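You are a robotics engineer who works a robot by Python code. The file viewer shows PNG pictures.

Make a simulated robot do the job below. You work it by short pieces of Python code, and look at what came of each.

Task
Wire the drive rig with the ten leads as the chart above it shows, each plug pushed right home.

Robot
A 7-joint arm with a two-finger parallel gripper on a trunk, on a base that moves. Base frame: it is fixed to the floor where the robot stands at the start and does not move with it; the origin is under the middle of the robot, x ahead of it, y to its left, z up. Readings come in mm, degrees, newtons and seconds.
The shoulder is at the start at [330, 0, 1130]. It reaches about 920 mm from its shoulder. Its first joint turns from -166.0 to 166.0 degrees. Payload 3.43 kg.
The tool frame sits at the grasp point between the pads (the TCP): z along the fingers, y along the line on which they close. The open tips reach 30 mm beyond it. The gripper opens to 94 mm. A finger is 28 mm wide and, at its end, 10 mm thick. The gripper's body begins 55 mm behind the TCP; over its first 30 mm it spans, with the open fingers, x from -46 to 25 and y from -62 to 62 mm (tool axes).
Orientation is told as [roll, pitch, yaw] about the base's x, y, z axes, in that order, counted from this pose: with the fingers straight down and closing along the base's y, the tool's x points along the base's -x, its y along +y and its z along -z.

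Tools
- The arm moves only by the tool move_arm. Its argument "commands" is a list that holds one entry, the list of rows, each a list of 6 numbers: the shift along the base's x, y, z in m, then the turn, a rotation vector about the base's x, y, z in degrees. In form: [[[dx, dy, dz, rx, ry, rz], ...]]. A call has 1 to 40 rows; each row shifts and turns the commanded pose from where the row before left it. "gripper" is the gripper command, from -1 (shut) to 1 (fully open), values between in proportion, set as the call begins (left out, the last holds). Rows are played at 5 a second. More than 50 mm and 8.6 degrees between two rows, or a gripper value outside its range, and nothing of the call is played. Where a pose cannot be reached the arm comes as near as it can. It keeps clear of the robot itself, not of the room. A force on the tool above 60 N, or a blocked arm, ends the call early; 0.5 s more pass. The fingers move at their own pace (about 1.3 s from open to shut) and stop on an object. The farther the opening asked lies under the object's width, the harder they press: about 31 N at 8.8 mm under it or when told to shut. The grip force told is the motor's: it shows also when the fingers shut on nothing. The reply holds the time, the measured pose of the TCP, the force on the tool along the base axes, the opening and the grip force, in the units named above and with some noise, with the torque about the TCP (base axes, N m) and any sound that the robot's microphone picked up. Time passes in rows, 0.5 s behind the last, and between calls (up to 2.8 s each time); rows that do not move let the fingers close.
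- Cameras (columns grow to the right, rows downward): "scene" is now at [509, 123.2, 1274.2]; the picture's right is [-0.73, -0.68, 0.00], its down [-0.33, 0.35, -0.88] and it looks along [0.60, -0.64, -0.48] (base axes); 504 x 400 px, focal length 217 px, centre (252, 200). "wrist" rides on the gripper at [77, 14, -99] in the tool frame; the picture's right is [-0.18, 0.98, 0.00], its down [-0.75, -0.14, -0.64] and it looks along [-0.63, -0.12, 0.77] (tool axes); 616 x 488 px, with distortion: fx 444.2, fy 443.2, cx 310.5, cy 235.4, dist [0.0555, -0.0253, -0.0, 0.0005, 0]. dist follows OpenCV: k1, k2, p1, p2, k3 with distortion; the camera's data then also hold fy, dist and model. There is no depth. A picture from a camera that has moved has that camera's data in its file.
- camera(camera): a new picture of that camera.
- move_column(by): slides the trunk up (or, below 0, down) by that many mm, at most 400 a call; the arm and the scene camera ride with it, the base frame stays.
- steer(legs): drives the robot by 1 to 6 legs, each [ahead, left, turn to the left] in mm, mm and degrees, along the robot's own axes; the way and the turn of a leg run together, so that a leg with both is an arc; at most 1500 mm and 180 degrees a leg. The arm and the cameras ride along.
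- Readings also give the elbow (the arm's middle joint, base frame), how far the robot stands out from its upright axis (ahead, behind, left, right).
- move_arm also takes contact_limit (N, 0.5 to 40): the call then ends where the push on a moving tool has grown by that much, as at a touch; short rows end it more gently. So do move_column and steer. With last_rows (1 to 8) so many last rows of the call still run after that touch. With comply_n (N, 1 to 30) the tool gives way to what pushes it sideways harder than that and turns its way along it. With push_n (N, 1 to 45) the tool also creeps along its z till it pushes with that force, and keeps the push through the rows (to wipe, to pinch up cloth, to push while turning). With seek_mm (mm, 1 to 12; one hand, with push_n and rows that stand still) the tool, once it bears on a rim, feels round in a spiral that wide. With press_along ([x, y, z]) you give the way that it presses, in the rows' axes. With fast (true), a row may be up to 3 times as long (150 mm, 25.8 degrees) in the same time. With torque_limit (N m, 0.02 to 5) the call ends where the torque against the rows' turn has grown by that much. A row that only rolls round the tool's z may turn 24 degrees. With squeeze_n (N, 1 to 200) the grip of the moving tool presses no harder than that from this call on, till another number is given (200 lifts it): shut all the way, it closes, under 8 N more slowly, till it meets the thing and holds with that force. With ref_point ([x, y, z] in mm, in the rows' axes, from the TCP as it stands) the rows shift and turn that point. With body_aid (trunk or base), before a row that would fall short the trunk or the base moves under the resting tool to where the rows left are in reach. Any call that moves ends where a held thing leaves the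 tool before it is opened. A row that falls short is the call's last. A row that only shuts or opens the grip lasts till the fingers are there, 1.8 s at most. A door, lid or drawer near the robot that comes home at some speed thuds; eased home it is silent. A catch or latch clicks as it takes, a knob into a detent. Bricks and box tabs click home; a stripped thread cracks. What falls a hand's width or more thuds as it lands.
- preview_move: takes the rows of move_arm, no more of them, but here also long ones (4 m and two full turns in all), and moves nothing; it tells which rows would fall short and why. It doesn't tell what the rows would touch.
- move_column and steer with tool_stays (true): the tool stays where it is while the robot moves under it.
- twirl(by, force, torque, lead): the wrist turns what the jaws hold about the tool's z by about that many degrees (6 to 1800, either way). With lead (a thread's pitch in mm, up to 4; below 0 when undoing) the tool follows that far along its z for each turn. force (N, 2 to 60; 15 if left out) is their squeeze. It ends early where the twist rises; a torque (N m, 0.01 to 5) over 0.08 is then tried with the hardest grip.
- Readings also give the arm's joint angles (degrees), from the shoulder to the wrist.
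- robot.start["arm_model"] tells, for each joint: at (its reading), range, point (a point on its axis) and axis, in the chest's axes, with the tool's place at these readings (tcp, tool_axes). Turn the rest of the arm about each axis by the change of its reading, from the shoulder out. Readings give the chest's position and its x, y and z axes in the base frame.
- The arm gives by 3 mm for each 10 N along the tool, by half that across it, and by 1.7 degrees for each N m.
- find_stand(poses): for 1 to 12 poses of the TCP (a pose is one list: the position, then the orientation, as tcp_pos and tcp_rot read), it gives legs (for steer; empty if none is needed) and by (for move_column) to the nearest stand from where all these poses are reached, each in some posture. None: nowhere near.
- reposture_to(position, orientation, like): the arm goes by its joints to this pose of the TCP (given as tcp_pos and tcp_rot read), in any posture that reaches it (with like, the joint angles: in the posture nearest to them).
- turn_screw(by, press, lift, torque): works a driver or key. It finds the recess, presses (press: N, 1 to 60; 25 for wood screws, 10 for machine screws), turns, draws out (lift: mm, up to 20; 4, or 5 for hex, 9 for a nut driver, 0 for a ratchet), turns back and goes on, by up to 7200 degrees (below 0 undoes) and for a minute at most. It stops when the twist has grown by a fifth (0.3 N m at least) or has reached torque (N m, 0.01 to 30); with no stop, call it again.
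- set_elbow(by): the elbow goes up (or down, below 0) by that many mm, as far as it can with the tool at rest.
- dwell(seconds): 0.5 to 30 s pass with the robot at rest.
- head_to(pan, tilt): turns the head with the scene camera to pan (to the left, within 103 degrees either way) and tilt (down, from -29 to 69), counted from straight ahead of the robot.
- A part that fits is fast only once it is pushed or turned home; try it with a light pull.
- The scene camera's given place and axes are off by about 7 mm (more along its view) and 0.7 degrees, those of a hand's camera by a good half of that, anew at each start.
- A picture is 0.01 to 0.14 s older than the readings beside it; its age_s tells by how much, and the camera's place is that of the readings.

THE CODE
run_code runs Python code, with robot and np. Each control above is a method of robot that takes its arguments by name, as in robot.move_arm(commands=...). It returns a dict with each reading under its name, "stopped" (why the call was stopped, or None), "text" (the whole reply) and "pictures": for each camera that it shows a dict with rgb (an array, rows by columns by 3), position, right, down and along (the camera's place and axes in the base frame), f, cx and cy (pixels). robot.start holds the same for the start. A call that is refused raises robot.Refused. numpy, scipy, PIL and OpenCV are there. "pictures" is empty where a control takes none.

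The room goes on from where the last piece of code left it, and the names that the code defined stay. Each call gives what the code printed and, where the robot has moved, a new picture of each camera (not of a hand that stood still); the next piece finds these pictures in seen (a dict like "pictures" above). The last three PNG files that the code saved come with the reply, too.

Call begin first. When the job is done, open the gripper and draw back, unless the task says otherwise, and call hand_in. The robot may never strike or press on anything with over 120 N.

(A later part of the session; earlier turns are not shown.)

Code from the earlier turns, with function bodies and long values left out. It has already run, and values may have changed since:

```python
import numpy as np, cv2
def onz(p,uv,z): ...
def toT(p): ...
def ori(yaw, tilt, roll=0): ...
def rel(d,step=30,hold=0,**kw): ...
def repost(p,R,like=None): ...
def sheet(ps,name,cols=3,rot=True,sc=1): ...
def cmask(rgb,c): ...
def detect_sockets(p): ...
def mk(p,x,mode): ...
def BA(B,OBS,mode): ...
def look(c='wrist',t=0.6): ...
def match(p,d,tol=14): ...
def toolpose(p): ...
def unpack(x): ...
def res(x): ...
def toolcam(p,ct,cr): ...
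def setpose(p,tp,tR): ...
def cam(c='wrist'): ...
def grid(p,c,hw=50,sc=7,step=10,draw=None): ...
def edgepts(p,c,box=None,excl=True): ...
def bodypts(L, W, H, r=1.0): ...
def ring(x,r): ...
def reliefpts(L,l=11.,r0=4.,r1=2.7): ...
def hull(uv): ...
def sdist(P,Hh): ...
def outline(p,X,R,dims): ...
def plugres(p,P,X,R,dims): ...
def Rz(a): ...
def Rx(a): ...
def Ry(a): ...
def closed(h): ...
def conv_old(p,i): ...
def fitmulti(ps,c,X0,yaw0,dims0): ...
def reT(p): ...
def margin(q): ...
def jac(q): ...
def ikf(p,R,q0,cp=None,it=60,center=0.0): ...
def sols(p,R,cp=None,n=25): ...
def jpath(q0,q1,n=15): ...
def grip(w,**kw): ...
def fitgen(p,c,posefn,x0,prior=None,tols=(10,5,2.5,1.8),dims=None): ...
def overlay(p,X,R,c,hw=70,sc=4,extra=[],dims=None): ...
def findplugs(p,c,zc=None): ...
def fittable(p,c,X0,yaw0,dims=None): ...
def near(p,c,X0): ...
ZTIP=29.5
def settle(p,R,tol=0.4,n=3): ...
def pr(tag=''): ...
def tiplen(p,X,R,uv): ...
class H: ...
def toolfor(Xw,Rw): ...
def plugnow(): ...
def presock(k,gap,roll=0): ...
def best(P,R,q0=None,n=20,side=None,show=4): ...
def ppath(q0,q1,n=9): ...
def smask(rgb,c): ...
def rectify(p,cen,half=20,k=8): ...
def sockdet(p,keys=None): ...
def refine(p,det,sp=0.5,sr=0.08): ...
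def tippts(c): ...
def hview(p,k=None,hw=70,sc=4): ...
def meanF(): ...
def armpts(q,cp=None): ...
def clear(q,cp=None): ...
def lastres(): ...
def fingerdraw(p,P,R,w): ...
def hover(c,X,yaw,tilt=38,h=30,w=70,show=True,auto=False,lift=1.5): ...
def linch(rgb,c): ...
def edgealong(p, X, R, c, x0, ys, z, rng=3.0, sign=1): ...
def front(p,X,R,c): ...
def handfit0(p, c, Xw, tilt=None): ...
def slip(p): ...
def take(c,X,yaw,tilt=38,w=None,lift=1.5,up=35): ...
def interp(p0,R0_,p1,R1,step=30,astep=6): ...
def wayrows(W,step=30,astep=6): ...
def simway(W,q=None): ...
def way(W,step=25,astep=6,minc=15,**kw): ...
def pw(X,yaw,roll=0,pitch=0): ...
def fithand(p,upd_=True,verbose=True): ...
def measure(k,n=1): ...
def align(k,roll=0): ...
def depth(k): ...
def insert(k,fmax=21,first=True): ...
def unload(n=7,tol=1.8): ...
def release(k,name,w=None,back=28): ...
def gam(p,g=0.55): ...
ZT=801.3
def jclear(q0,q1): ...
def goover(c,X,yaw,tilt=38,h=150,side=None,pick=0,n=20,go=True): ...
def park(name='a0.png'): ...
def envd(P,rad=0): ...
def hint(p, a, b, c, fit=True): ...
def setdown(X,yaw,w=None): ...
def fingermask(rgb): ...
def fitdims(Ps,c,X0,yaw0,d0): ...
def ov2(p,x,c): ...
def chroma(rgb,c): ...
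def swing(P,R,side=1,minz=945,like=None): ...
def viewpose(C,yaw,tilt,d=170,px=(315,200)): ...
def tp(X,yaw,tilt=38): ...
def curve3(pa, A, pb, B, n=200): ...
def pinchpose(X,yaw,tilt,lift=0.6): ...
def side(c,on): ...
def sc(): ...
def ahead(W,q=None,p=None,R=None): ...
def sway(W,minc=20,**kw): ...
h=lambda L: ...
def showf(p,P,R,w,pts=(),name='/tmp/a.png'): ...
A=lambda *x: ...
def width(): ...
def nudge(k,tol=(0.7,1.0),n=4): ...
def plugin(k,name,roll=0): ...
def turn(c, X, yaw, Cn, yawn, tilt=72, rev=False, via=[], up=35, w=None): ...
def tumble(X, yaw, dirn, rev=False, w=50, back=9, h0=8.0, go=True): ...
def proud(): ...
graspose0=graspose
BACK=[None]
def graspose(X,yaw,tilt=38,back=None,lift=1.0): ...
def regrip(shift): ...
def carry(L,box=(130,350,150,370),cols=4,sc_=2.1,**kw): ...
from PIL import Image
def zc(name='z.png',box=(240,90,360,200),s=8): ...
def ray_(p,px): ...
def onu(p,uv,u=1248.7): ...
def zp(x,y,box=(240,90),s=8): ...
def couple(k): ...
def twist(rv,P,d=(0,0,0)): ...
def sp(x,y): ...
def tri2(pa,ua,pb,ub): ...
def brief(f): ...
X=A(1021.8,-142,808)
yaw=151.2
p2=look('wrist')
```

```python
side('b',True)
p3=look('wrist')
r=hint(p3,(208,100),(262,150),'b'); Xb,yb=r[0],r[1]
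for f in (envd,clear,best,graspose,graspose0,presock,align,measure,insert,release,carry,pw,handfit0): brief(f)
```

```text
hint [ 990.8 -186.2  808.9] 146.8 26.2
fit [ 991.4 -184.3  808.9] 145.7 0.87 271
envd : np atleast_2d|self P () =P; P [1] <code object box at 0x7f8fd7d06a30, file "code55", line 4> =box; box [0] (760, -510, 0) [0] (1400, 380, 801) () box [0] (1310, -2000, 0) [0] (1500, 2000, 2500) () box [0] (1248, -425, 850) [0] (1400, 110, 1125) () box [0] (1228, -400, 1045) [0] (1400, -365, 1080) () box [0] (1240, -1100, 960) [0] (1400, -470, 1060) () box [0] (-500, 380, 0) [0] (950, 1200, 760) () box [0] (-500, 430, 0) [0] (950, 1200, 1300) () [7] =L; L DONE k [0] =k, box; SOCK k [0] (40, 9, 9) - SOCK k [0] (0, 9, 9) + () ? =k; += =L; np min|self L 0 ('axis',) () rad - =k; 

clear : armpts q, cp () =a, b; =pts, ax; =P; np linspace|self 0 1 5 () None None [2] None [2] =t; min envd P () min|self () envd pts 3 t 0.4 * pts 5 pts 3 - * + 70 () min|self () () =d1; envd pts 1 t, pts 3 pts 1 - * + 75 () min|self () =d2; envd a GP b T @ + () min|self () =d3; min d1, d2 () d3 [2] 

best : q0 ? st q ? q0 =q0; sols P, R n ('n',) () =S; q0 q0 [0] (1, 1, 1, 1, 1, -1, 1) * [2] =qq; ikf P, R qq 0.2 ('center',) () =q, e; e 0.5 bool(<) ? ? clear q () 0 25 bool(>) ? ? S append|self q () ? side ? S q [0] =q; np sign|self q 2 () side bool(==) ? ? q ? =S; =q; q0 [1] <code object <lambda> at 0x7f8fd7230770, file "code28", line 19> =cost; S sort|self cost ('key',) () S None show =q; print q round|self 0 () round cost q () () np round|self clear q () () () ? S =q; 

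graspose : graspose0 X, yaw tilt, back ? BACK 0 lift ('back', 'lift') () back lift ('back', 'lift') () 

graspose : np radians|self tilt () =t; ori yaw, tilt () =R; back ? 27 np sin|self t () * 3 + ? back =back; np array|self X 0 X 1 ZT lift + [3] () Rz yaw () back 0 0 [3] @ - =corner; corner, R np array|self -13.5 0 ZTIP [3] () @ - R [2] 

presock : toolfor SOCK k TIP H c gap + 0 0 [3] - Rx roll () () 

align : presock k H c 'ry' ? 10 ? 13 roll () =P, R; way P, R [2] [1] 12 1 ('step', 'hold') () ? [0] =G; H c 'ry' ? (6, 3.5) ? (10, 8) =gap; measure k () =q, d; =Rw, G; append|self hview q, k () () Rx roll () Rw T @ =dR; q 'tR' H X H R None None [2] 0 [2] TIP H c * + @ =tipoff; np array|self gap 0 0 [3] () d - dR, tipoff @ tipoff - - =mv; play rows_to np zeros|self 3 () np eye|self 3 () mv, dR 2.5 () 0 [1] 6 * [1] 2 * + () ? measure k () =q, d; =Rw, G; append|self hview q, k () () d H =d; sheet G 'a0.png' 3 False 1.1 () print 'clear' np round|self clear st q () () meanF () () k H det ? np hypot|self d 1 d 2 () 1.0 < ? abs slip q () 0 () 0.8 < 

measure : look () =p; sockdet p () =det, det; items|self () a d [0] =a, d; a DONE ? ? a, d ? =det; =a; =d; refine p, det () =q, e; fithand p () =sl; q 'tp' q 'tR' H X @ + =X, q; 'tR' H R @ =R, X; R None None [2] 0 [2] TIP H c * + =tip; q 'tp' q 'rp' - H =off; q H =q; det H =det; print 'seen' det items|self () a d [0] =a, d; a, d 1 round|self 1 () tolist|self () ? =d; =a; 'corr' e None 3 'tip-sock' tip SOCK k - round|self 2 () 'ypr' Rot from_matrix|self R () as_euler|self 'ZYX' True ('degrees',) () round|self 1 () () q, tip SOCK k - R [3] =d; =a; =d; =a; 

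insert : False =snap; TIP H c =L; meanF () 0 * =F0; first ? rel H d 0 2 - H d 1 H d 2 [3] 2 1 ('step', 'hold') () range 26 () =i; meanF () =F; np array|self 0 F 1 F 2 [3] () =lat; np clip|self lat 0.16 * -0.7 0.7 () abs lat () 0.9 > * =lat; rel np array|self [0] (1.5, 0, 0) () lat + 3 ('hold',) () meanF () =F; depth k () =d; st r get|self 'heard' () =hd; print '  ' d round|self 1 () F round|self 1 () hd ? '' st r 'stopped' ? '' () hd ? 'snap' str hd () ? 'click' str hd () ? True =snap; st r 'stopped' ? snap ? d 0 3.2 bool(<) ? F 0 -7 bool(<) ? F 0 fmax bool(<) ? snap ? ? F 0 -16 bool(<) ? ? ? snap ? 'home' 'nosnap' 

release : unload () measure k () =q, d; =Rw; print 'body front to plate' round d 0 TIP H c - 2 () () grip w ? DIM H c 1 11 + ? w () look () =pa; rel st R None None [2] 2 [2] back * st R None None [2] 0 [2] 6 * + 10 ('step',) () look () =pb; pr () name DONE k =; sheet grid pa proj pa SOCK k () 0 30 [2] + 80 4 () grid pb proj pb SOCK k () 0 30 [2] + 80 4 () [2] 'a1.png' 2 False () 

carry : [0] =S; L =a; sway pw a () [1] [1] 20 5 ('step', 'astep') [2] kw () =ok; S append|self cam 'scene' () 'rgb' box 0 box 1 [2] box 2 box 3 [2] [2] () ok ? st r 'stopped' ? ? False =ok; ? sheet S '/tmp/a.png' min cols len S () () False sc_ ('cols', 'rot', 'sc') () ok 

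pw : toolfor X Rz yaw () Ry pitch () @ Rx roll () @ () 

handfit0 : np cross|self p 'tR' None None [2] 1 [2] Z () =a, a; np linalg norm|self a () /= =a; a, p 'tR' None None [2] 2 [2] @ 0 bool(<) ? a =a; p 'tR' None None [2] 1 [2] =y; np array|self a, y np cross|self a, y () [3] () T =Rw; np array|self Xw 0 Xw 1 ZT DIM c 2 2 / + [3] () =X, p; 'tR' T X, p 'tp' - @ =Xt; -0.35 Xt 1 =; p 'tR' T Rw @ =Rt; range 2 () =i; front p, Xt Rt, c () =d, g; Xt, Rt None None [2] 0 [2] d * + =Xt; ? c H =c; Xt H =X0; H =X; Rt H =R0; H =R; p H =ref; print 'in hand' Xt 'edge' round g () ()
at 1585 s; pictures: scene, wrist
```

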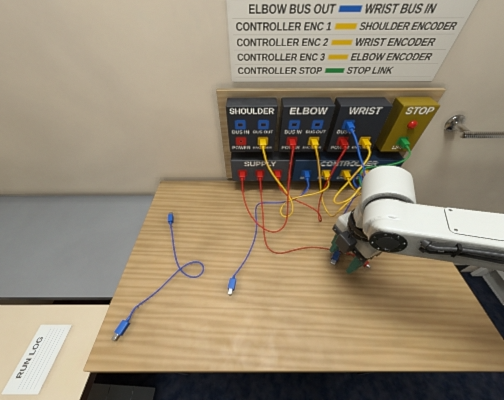

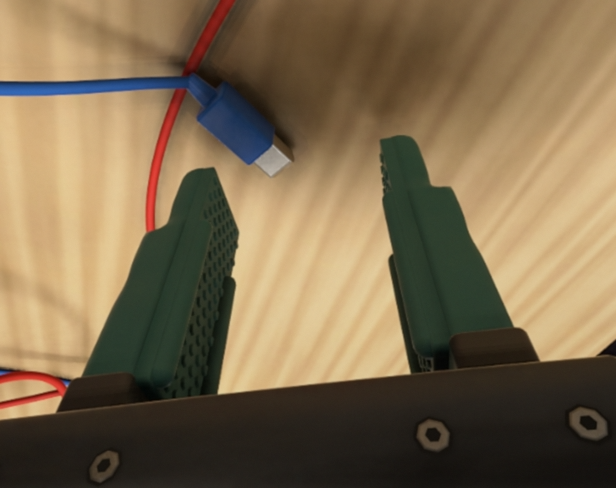

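```python
print(BACK, ZTIP)
for t in (50,56,62):
    P,R=graspose(Xb,yb,t)
    print('tilt',t,P.round(0))
    for q0 in (A(40,75,-100,100,80,-100,100),):
        S=sols(P,R,n=30)
        S=sorted(S,key=lambda q:-min(clear(q)[0],60)-margin(q) if np.isscalar(margin(q)) else 0)[:6]
        for q in S:
            a=armpts(q,None)
            print('   ',np.round(q),np.round(clear(q)), np.round(a[2][5]) if len(a)>2 else '')
```

```text
[None] 29.5
tilt 50 [1018. -203.  834.]
    [  39.   79. -109.   70.  122.  -86.   60.] [40. 45.] [1127. -277.  991.]
    [  38.   73. -112.   47.  -60.   93. -140.] [39. 45.] [1127. -277.  991.]
    [  37.   55.  -64.   46. -106.  113. -138.] [37. 45.] [1127. -277.  991.]
tilt 56 [1017. -202.  834.]
    [  42.   74. -110.   55.  -66.   88. -135.] [51. 53.] [1112. -266. 1004.]
    [-18.  88. 124.  79.  71.  88. 159.] [29. 53.] [1112. -266. 1004.]
tilt 62 [1015. -201.  835.]
    [  45.   80. -109.   86.  109.  -78.   72.] [49. 61.] [1095. -255. 1016.]
    [  44.   76. -110.   62.  -71.   83. -130.] [61. 61.] [1095. -255. 1016.]
    [-26.  83. 114.  87.  83.  90. 154.] [47. 61.] [1095. -255. 1016.]
at 1585 s; pictures: none, as the robot has not moved
```

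```python
P,R=graspose(Xb,yb,62)
W=[(A(975,-195,930),ori(-65,90)),(A(975,-195,930),ori(-130,88)),(A(980,-195,920),ori(-180,80)),(A(990,-195,900),ori(yb,68)),(P+[-8,5,45],R)]
simway(W)
```

```text
sim [ 975. -195.  930.] [  58.   85. -104.  124.   78.  -81.  -46.] clear [177. 156.] err 0.0
  sim [ 975. -195.  930.] [  57.   81. -101.  123.   77.  -88.   18.] clear [177. 155.] err 0.0
  sim [ 980. -195.  920.] [ 54.  78. -97. 115.  85. -93.  63.] clear [140. 150.] err 0.0
  sim [ 990. -195.  900.] [ 54.  73. -94. 104.  94. -93.  86.] clear [ 90. 103.] err 0.0
  sim [1007. -196.  880.] [ 50.  71. -93.  93.  99. -94.  79.] clear [63. 74.] err 0.0
   every row is in reach
at 1585 s; pictures: scene, wrist
```

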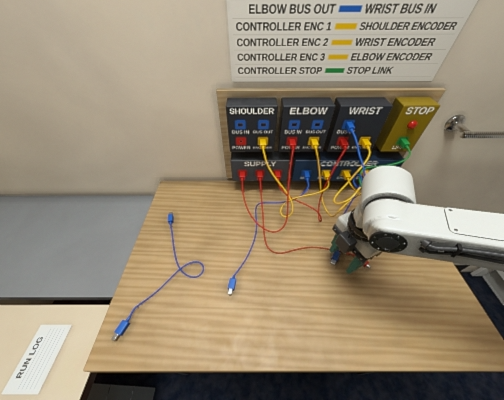

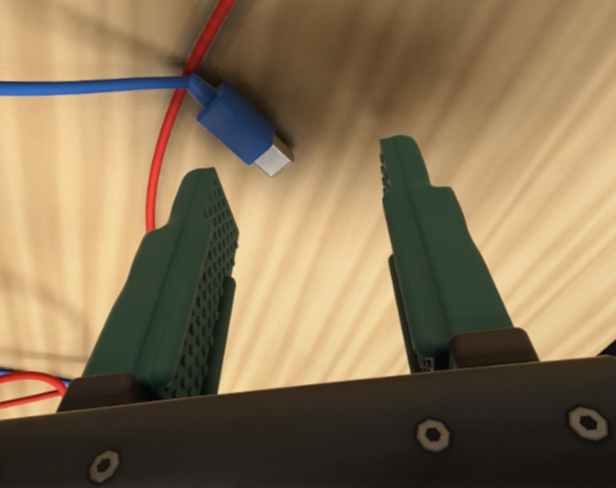

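```python
ok=sway(W)
if ok:
    Xb,yb=hover('b',Xb,yb,62,h=30,w=40); pr()
```

```text
clear 179 166 p [ 977.  -192.4  929.4] F [-0.6  0.3 -0.6] M [-0.03 -0.   -0.01] w 50.1 gf 0.0 q [  57.   86. -104.  124.   78.  -81.  -46.] el [ 768. -459. 1196.] t 1586.0 
clear 179 157 p [ 972.9 -196.5  931.5] F [-0.3  0.1  0.1] M [-0.02 -0.02  0.  ] w 50.1 gf 0.0 q [  58.   81. -101.  124.   77.  -88.   18.] el [ 760. -454. 1171.] t 1588.6 
clear 138 150 p [ 980.1 -193.9  919.6] F [0.4 0.5 0.6] M [-0.01  0.03  0.  ] w 50.1 gf 0.1 q [ 54.  78. -98. 115.  85. -92.  62.] el [ 776. -439. 1154.] t 1590.9 
clear 90 102 p [ 990.1 -195.8  901.6] F [-0.3  0.5 -0.9] M [-0.03 -0.    0.01] w 50.1 gf 0.1 q [ 54.  74. -94. 104.  95. -92.  86.] el [ 770. -435. 1123.] t 1592.8 
clear 62 73 p [1007.7 -194.9  877. ] F [0.3 0.  1.2] M [ 0.   -0.01  0.05] w 50.1 gf 0.1 q [ 50.  71. -93.  93.  98. -94.  79.] el [ 788. -409. 1110.] t 1593.7 
plug [ 992.  -184.   808.9] 149.4 0.65 266
 p [1014.7 -199.9  864.8] F [0.6 0.5 0. ] M [-0.01  0.01  0.04] w 39.9 gf 0.1 q [ 49.  70. -93.  90.  98. -94.  77.] el [ 792. -408. 1107.] t 1595.0
at 1595 s; pictures: scene, wrist, a0.png
```

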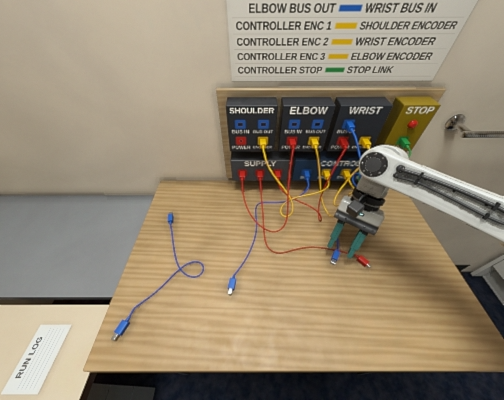

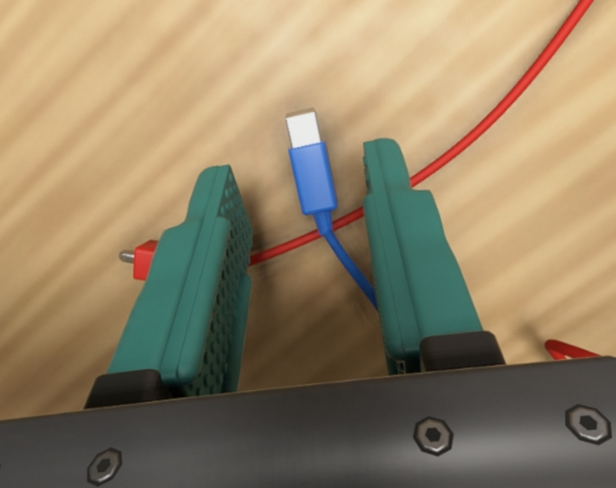

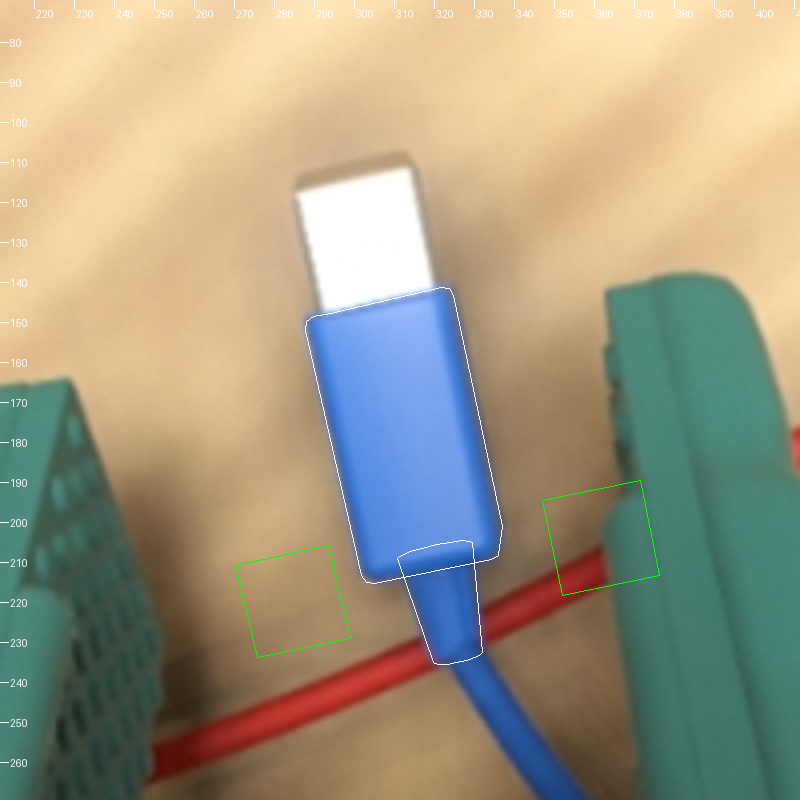

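```python
p4=H.last[0]
sheet([grid(p3,(240,125),75,6),grid(p4,(310,175),75,6)],'a1.png',2,False)
```

```text
at 1595 s; pictures: a1.png
```

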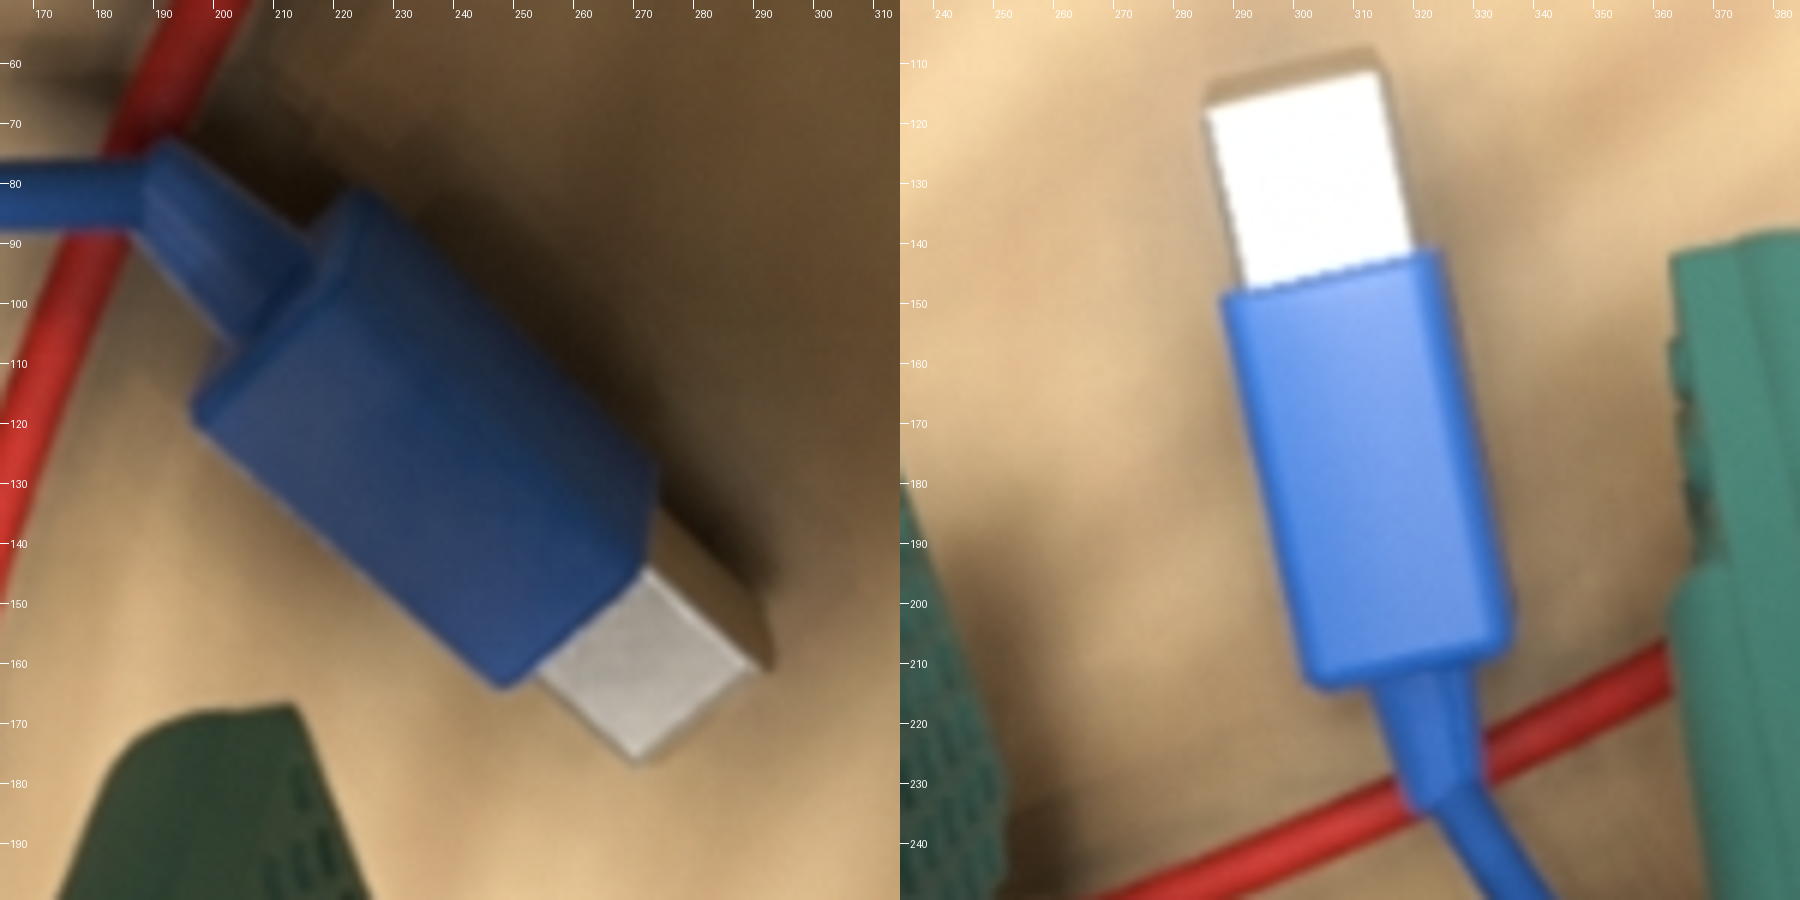

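```python
def tri2(pa,ua,pb,ub):
    ds=[];os=[]
    for p_,u_ in((pa,ua),(pb,ub)):
        X=onz(p_,u_,700.); d=X-p_['position']; ds.append(d/np.linalg.norm(d)); os.append(p_['position'])
    Am=sum(np.eye(3)-np.outer(d,d) for d in ds); b=sum((np.eye(3)-np.outer(d,d))@o for d,o in zip(ds,os))
    X=np.linalg.solve(Am,b); return X.round(1),round(float(np.linalg.norm(np.cross(X-os[0],ds[0]))),1)
for nm,a,b in [('tipR',(270.3,175.3),(314,111.3)),('tipL',(289,160),(285.7,117.6)),('frR',(248.5,162),(321.5,142.5)),('frL',(269,143),(290.5,149.5)),('reR',(199,118),(332,205.5)),('reL',(221,97),(304,211.5)),('boot',(191,80),(326,232))]:
    print(nm,*tri2(p3,a,p4,b))
print(p3['position'],p4['position'])
```

```text
tipR [ 985.1 -173.5  809.7] 0.0
tipL [ 979.5 -182.7  810.3] 0.0
frR [ 995.1 -179.   812.4] 0.3
frL [ 989.  -189.3  812.6] 0.3
reR [1015.4 -192.2  812.2] 0.2
reL [1009.3 -201.9  811.7] 0.7
boot [1021.4 -202.3  805.2] 1.2
[ 995.95 -272.41  963.02] [1000.02 -170.21  981.96]
at 1595 s; pictures: none, as the robot has not moved
```

```python
take('b',Xb,148.5,62,w=20.5,up=25)
print(proud(), width()); pr()
```

```text
plug [ 991.7 -184.5  808.9] 149.5 0.82 225
down p [1016.5 -200.3  834.3] F [-0.5 -0.7  0.8] M [0.04 0.01 0.  ] w 20.7 gf 0.1 q [ 47.  69. -95.  86.  96. -92.  72.] el [ 799. -395. 1093.] t 1599.5 
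shut p [1016.6 -200.3  834. ] F [-0.3 -0.9  0. ] M [-0.01 -0.01  0.05] w 13.0 gf 31.5 q [ 47.  69. -95.  86.  96. -92.  72.] el [ 799. -395. 1093.] t 1601.7 
in hand [14.23 -0.35 35.88] edge 84
slip 0.05 3.6357946610511442 13.0
 p [1017.4 -198.3  858.3] F [ 0.4 -0.8 -0.6] M [-0.01 -0.01  0.02] w 13.0 gf 30.5 q [ 48.  70. -94.  88.  97. -94.  73.] el [ 795. -399. 1104.] t 1603.2
at 1603 s; pictures: scene, wrist, a0.png
```

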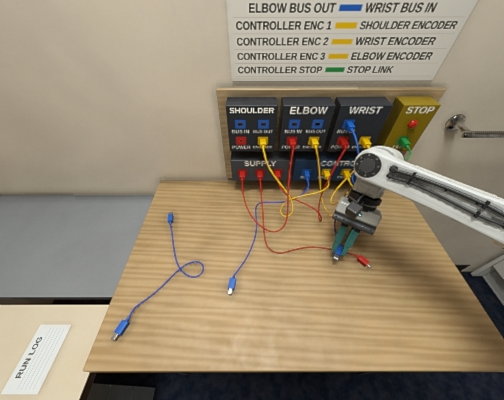

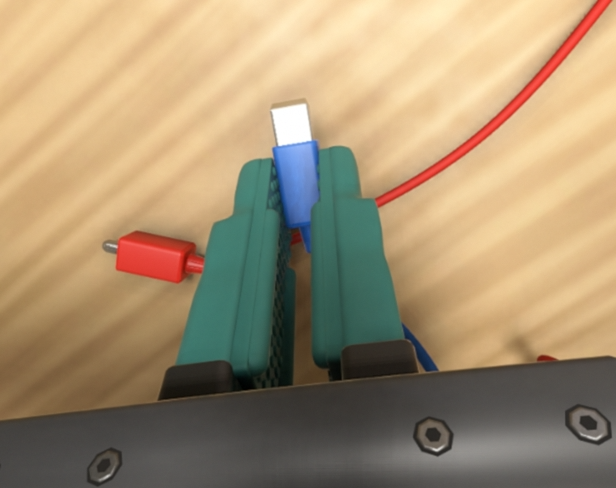

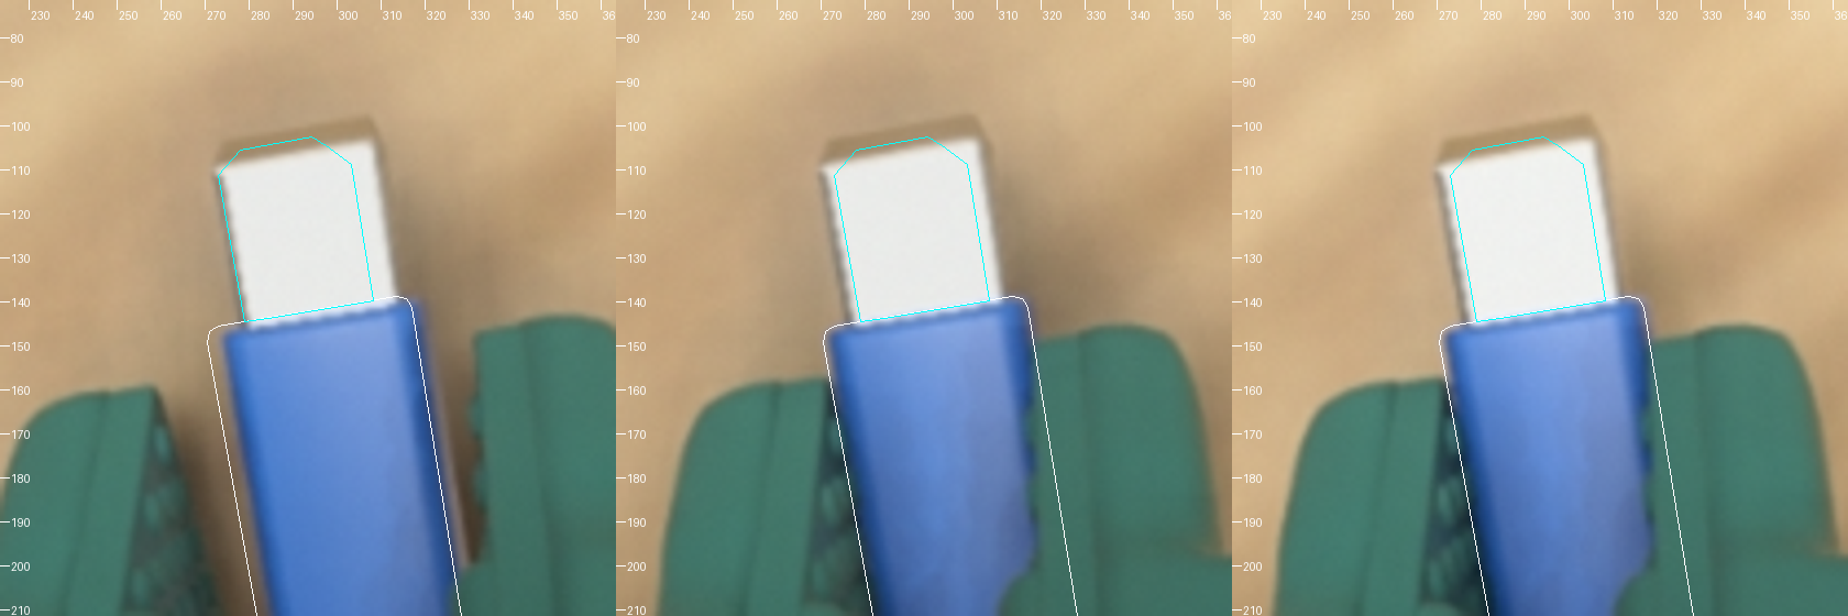

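```python
L=[(A(1000,-185,900),149),(A(1020,-185,980),180),(A(1040,-180,1020),230),(A(1060,-175,1040),280),(A(1100,-160,1050),320),(A(1160,-140,1055),360)]
simway([pw(*a) for a in L]+[presock('EO',30),presock('EO',-11.3)])
```

```text
sim [1025. -200.  925.] [ 48.  76. -90.  91. 103. -98.  76.] clear [47. 54.] err 0.0
  sim [1049. -185. 1005.] [  37.   89.  -92.   84.  110. -106.   50.] clear [44. 48.] err 0.0
  sim [1059. -157. 1045.] [  30.   98.  -99.   91.  103. -108.   11.] clear [56. 60.] err 0.0
  sim [1055. -146. 1065.] [  34.   98.  -96.  110.   83. -107.  -25.] clear [102.  87.] err 0.0
  sim [1077. -141. 1075.] [  41.   90.  -90.  118.   64. -102.  -65.] clear [182. 130.] err 0.0
  sim [1131. -140. 1080.] [  45.   86.  -87.  112.   62.  -84. -112.] clear [192. 102.] err 0.0
  sim [1178. -139. 1078.] [  40.   86.  -86.  101.   62.  -81. -118.] clear [157.  75.] err 0.0
  sim [1219. -139. 1078.] [  36.   87.  -86.   90.   64.  -78. -123.] clear [119.  35.] err 0.0
   every row is in reach
at 1603 s; pictures: scene, wrist
```

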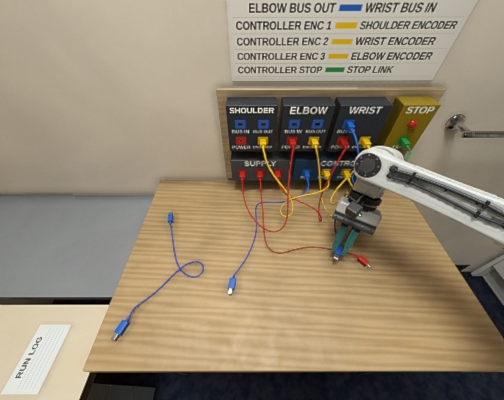

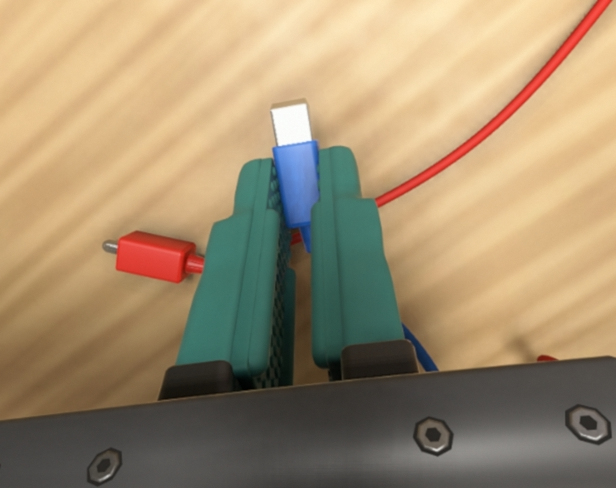

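```python
L=[(A(995,-185,890),149),(A(1005,-185,960),180),(A(1025,-180,1010),230),(A(1055,-175,1035),280),(A(1100,-160,1050),320),(A(1160,-140,1055),360)]
ok=carry(L,box=(40,290,200,450),cols=3,sc_=2.4,contact_limit=4)
print(ok); p=look(); print(fithand(p), width())
```

```text
clear 51 60 p [1019.9 -202.3  916.1] F [0.2 0.1 0.2] M [-0.01  0.01 -0.04] w 13.0 gf 30.4 q [ 49.  75. -90.  92. 102. -98.  77.] el [ 800. -411. 1137.] t 1605.9 
clear 56 72 p [1035.1 -183.5  985.7] F [ 0.7 -0.1 -0.7] M [-0.02 -0.03 -0.02] w 13.0 gf 30.8 q [  39.   91.  -96.   88.  113. -102.   51.] el [ 845. -371. 1226.] t 1609.3 
clear 102 90 p [1042.  -156.2 1034.2] F [ 0.2 -0.6 -0.4] M [-0.02 -0.02  0.  ] w 13.0 gf 31.6 q [  30.  103. -104.   95.  108. -103.   12.] el [ 868. -321. 1299.] t 1612.1 
clear 176 132 p [1049.8 -146.3 1059.6] F [ 0.3  0.1 -0.4] M [ 0.01 -0.02  0.04] w 13.0 gf 30.8 q [  34.  106. -102.  111.   90.  -98.  -24.] el [ 851. -336. 1318.] t 1614.6 
clear 212 133 p [1077.9 -143.1 1076.2] F [-0.1 -0.  -0.2] M [-0.    0.01  0.01] w 13.0 gf 30.9 q [  40.  108. -102.  118.   75.  -85.  -59.] el [ 830. -367. 1328.] t 1616.7 
clear 190 101 p [1131.1 -140.6 1078. ] F [-0.6 -0.7  0.1] M [-0.02  0.02  0.  ] w 13.0 gf 30.8 q [  46.  105. -101.  113.   72.  -65. -105.] el [ 811. -399. 1312.] t 1619.5 
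True
slip -0.05 -0.05 13.0
at 1620 s; pictures: scene, wrist, a.png
```

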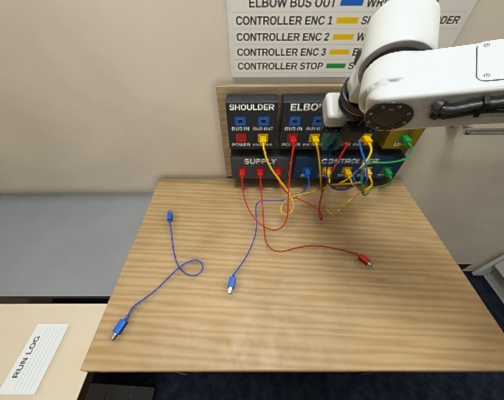

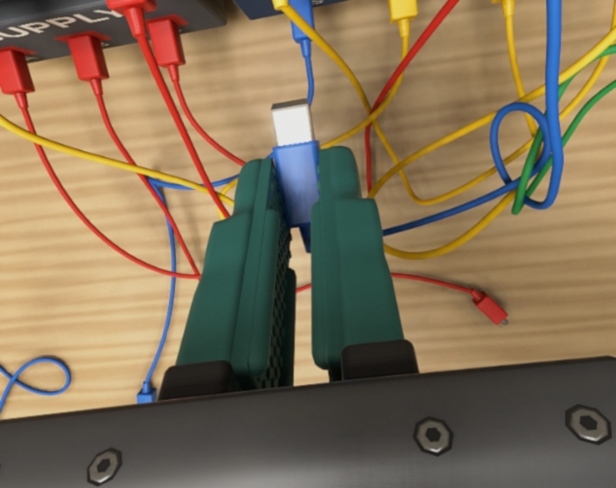

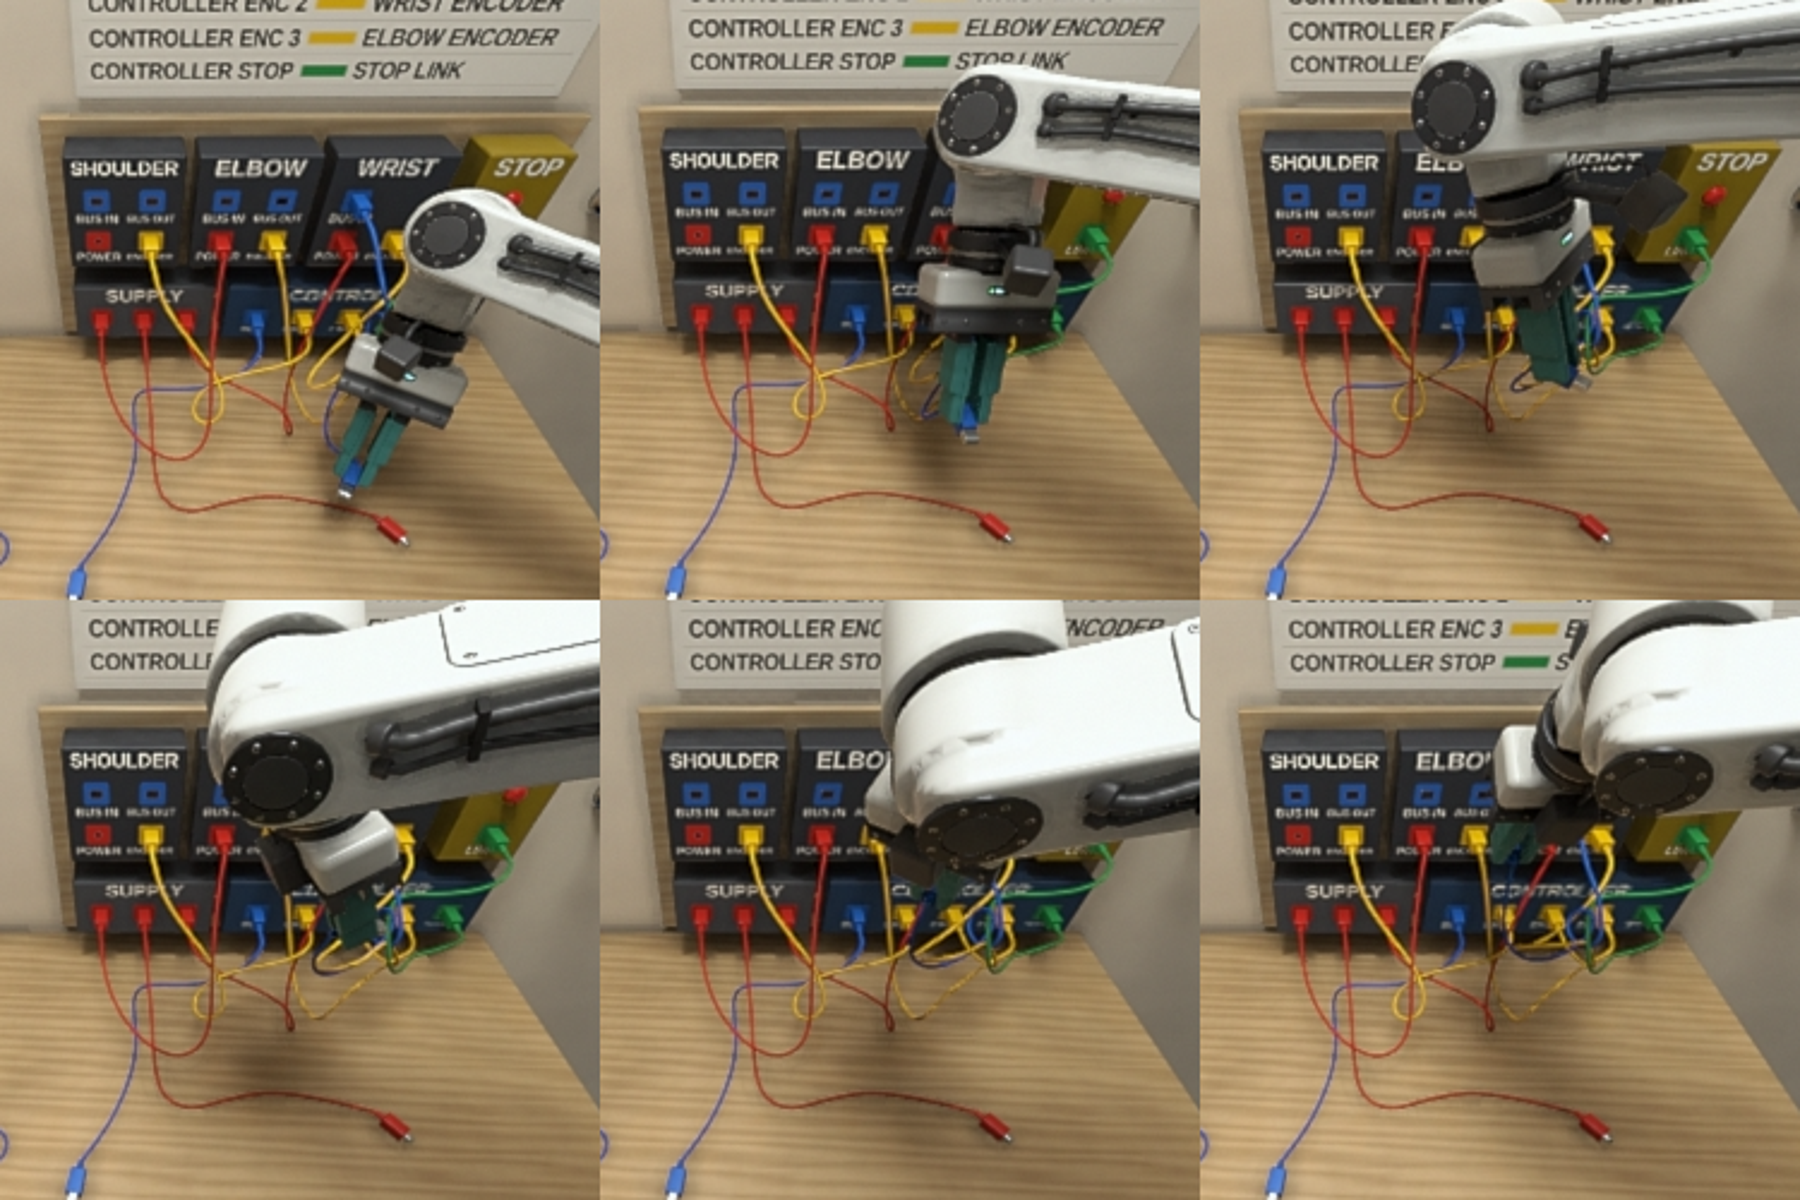

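```python
sway([presock('EO',30),presock('EO',14)],step=10,hold=1,contact_limit=4)
q_,d_,Rw=measure('EO')
p=zc(box=(200,40,400,200),s=6)
sheet([hview(q_,'EO')],'a0.png',1,False,1.5)
```

```text
clear 158 76 p [1176.5 -138.5 1078.6] F [ 0.3  0.9 -0.1] M [ 0.   -0.01 -0.02] w 13.0 gf 31.3 q [  40.  103. -101.  102.   74.  -64. -111.] el [ 835. -374. 1300.] t 1622.5 
clear 144 59 p [1193.3 -137.2 1078.6] F [-0.2 -0.2 -0.6] M [ 0.    0.02 -0.01] w 13.0 gf 30.9 q [  38.  104. -102.   98.   76.  -63. -114.] el [ 839. -362. 1299.] t 1623.9 
slip -0.1 seen {} corr [0. 0. 0.] tip-sock [-14.55   0.18   0.91] ypr [-0.1  0.1  0. ]
at 1625 s; pictures: scene, wrist, z.png, a0.png
```

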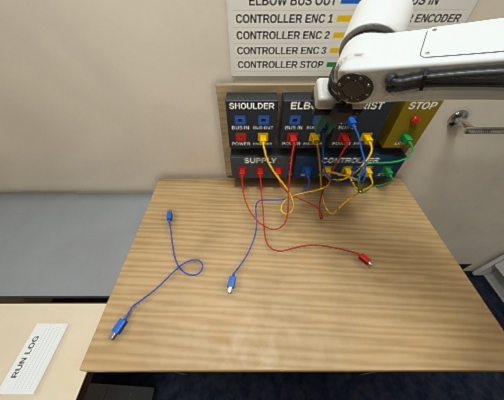

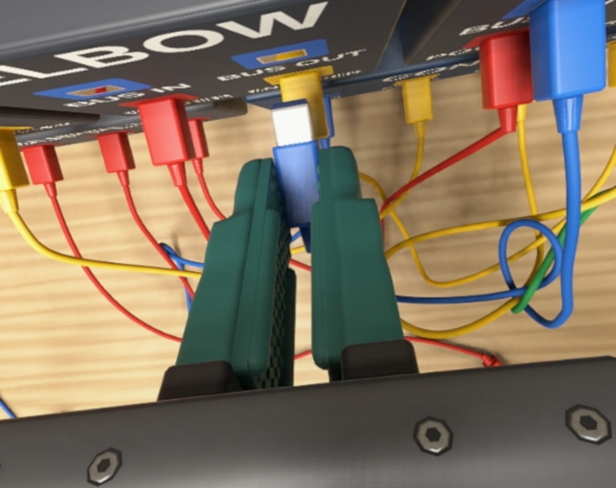

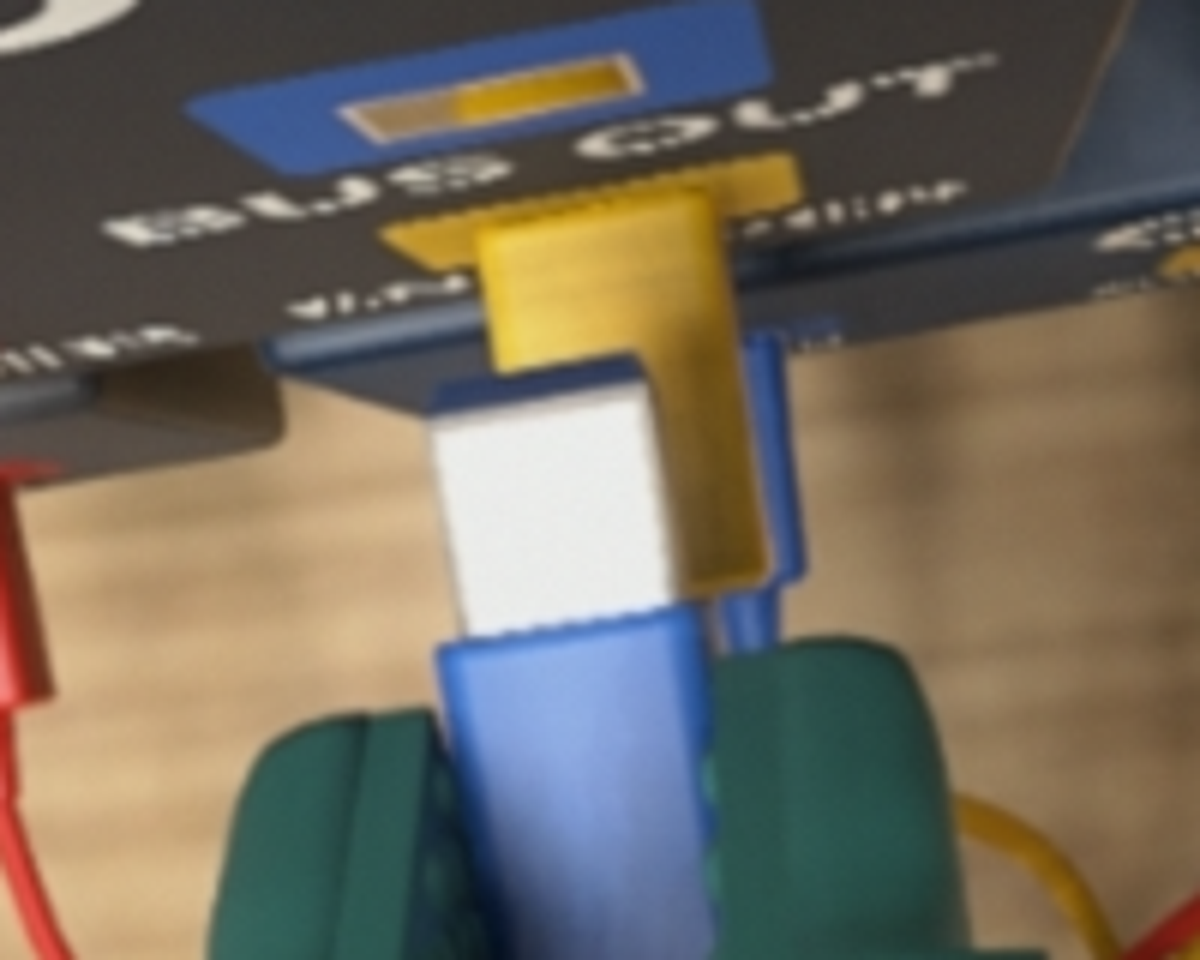

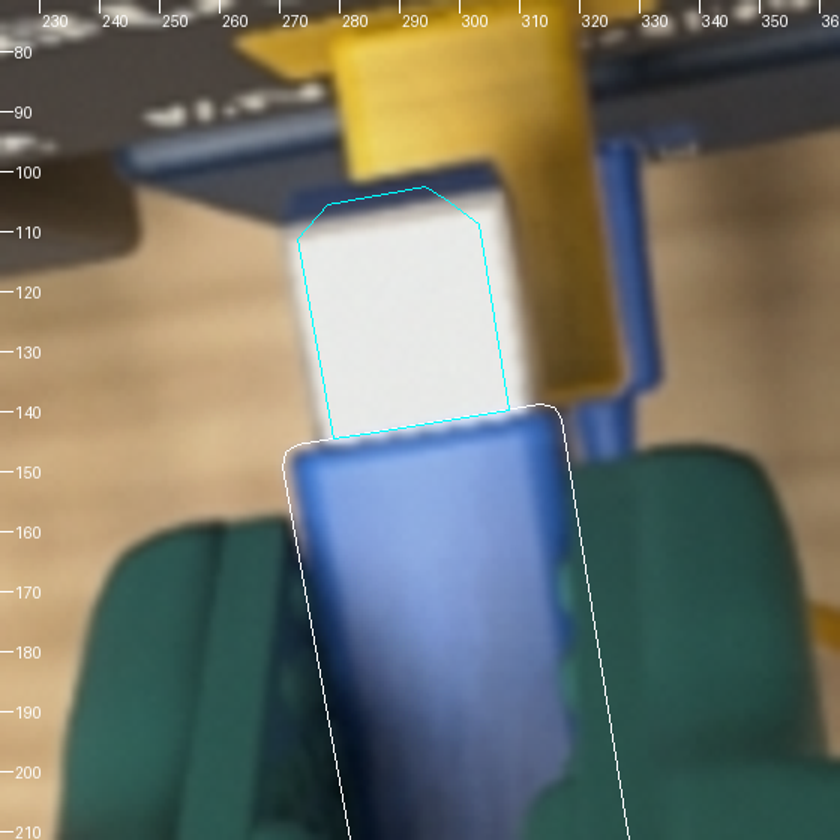

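```python
b=(200,40)
zs=1052.5
for nm,xy,z in [('TL',(340,108),zs+5.2),('TR',(628,55),zs+5.2),('BR',(642,90),zs-5.2),('BL',(378,145),zs-5.2),('pTL',(183,103),zs+12),('pBL',(290,178),zs-12),('pBR',(775,84),zs-12)]:
    print(nm,onz(p,zp(*xy,b,6),z).round(1), onu(p,zp(*xy,b,6)).round(1))
for nm,xy,z in [('bl',(432,428),zs+0.9+4.2),('br',(645,382),zs+0.9+4.2),('fl',(438,650),zs+0.9+7),('fr',(700,602),zs+0.9+7)]:
    print(nm,onz(p,zp(*xy,b,6),z).round(1))
print(p['position'],p['tp'])
```

```text
TL [1248.4 -131.5 1057.7] [1248.7 -131.3 1056.3]
TR [1248.3 -145.8 1057.7] [1248.7 -145.7 1055.6]
BR [1248.5 -145.6 1047.3] [1248.7 -145.5 1045.9]
BL [1248.3 -131.4 1047.3] [1248.7 -131.  1044.8]
pTL [1248.7 -125.4 1064.5] [1248.7 -125.3 1064.3]
pBL [1248.6 -125.1 1040.5] [1248.7 -125.  1040. ]
pBR [1248.7 -152.3 1040.5] [1248.7 -152.3 1040.2]
bl [1233.  -133.2 1057.6]
br [1233.4 -144.1 1057.6]
fl [1222.2 -131.9 1060.4]
fr [1222.4 -145.3 1060.4]
[1222.59 -154.78 1195.59] [1193.49 -138.23 1078.52]
at 1625 s; pictures: none, as the robot has not moved
```

```python
rel([10.5,0,-0.9],step=3,hold=2,contact_limit=4)
r=insert('EO',first=False); print(r); pr()
p=zc()
```

```text
[-1.8  0.5 -0.3] [ 0.2  0.  -0.3]  
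   [-0.8  0.6  0.7] [-0.1  0.2 -0.2]  
   [0.5 0.2 0.1] [-1.4 -0.3  0.5]  
   [1.5 0.7 2.1] [-2.6 -0.5  2.5]  
   [1.1 0.3 2.6] [-3.5 -0.6  1.5]  
   [5.2 1.  2.2] [-3.  -0.5  2.8]  
   [6.1 0.1 1.1] [-5.5 -0.2  1. ]  
   [ 6.7 -0.6  2.8] [-7.5 -1.2  1.8]  
   [ 6.9 -0.6  2.8] [-8.5 -0.2  0. ]  
   [ 7.3 -0.2  2.5] [-11.2  -0.8   1.1]  
   [10.6 -1.4  1.7] [-9.3 -1.1 -0.2]  
   [10.6  0.5  2.4] [-9.7 -1.1 -0.5] snap 
   [13.3  1.4  2.1] [-11.5  -0.4   0. ]  
   [13.4  1.4  2.1] [-15.8  -1.7   2.2]  
   [13.5  1.4  2.2] [-21.4  -0.9   0.5]  
home
 p [1222.  -136.5 1080.4] F [-21.8  -1.2   0.1] M [-0.08  0.49 -0.02] w 13.0 gf 31.0 q [  35.  102. -101.   89.   79.  -64. -120.] el [ 852. -342. 1292.] t 1639.9
at 1641 s; pictures: scene, wrist, z.png
```

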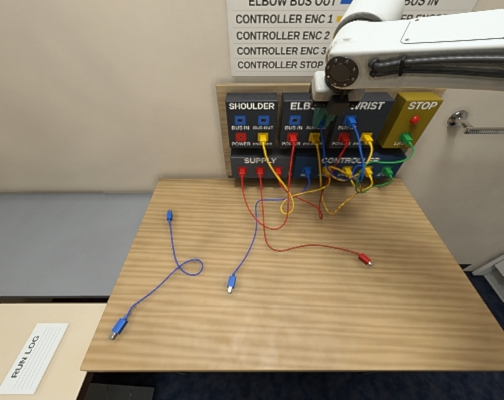

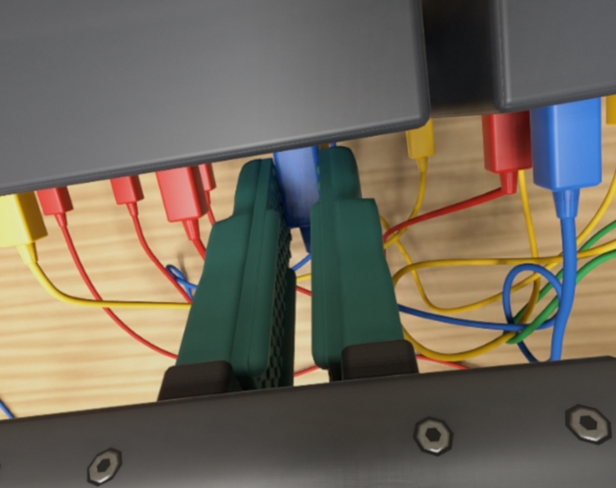

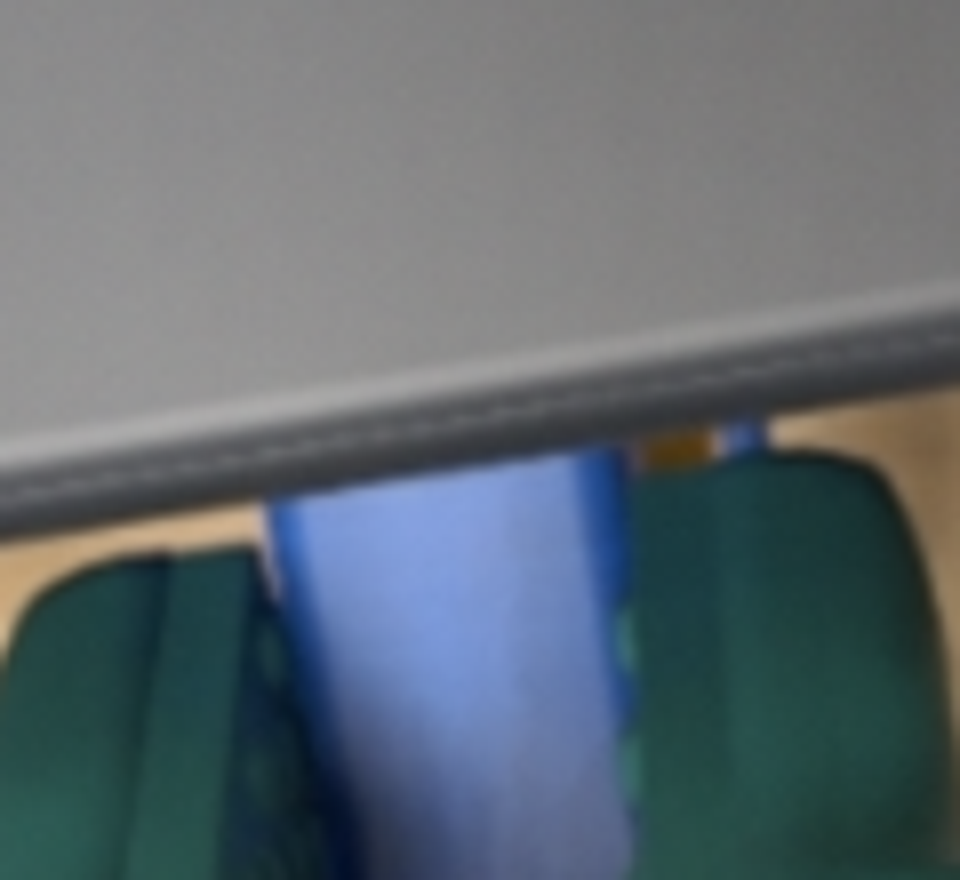

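```python
release('EO','B2')
rel([-45,0,25]); 
sway([(A(1150,-150,1110),ori(0,42))],hold=1)
p=look(); Image.fromarray(p['rgb']).resize((1232,976),Image.BICUBIC).save('z.png')
```

```text
unloaded [-0.4  0.8 -1.1]
slip -0.25 seen {} corr [0. 0. 0.] tip-sock [11.95  0.47  1.69] ypr [0.  0.4 0.1]
body front to plate 0.65
 p [1212.9 -139.1 1108.2] F [-0.3 -0.6  0.1] M [-0.01 -0.01  0.02] w 24.7 gf 0.1 q [  36.  104.  -99.   92.   79.  -65. -118.] el [ 848. -349. 1309.] t 1648.8 
clear 227 129 p [1149.7 -152.  1111.5] F [-0.   0.3  0.7] M [ 0.01  0.04 -0.01] w 24.7 gf 0.1 q [  50.  101. -103.  118.   43.  -62.  -93.] el [ 794. -426. 1290.] t 1650.9
at 1651 s; pictures: scene, wrist, a1.png, z.png
```

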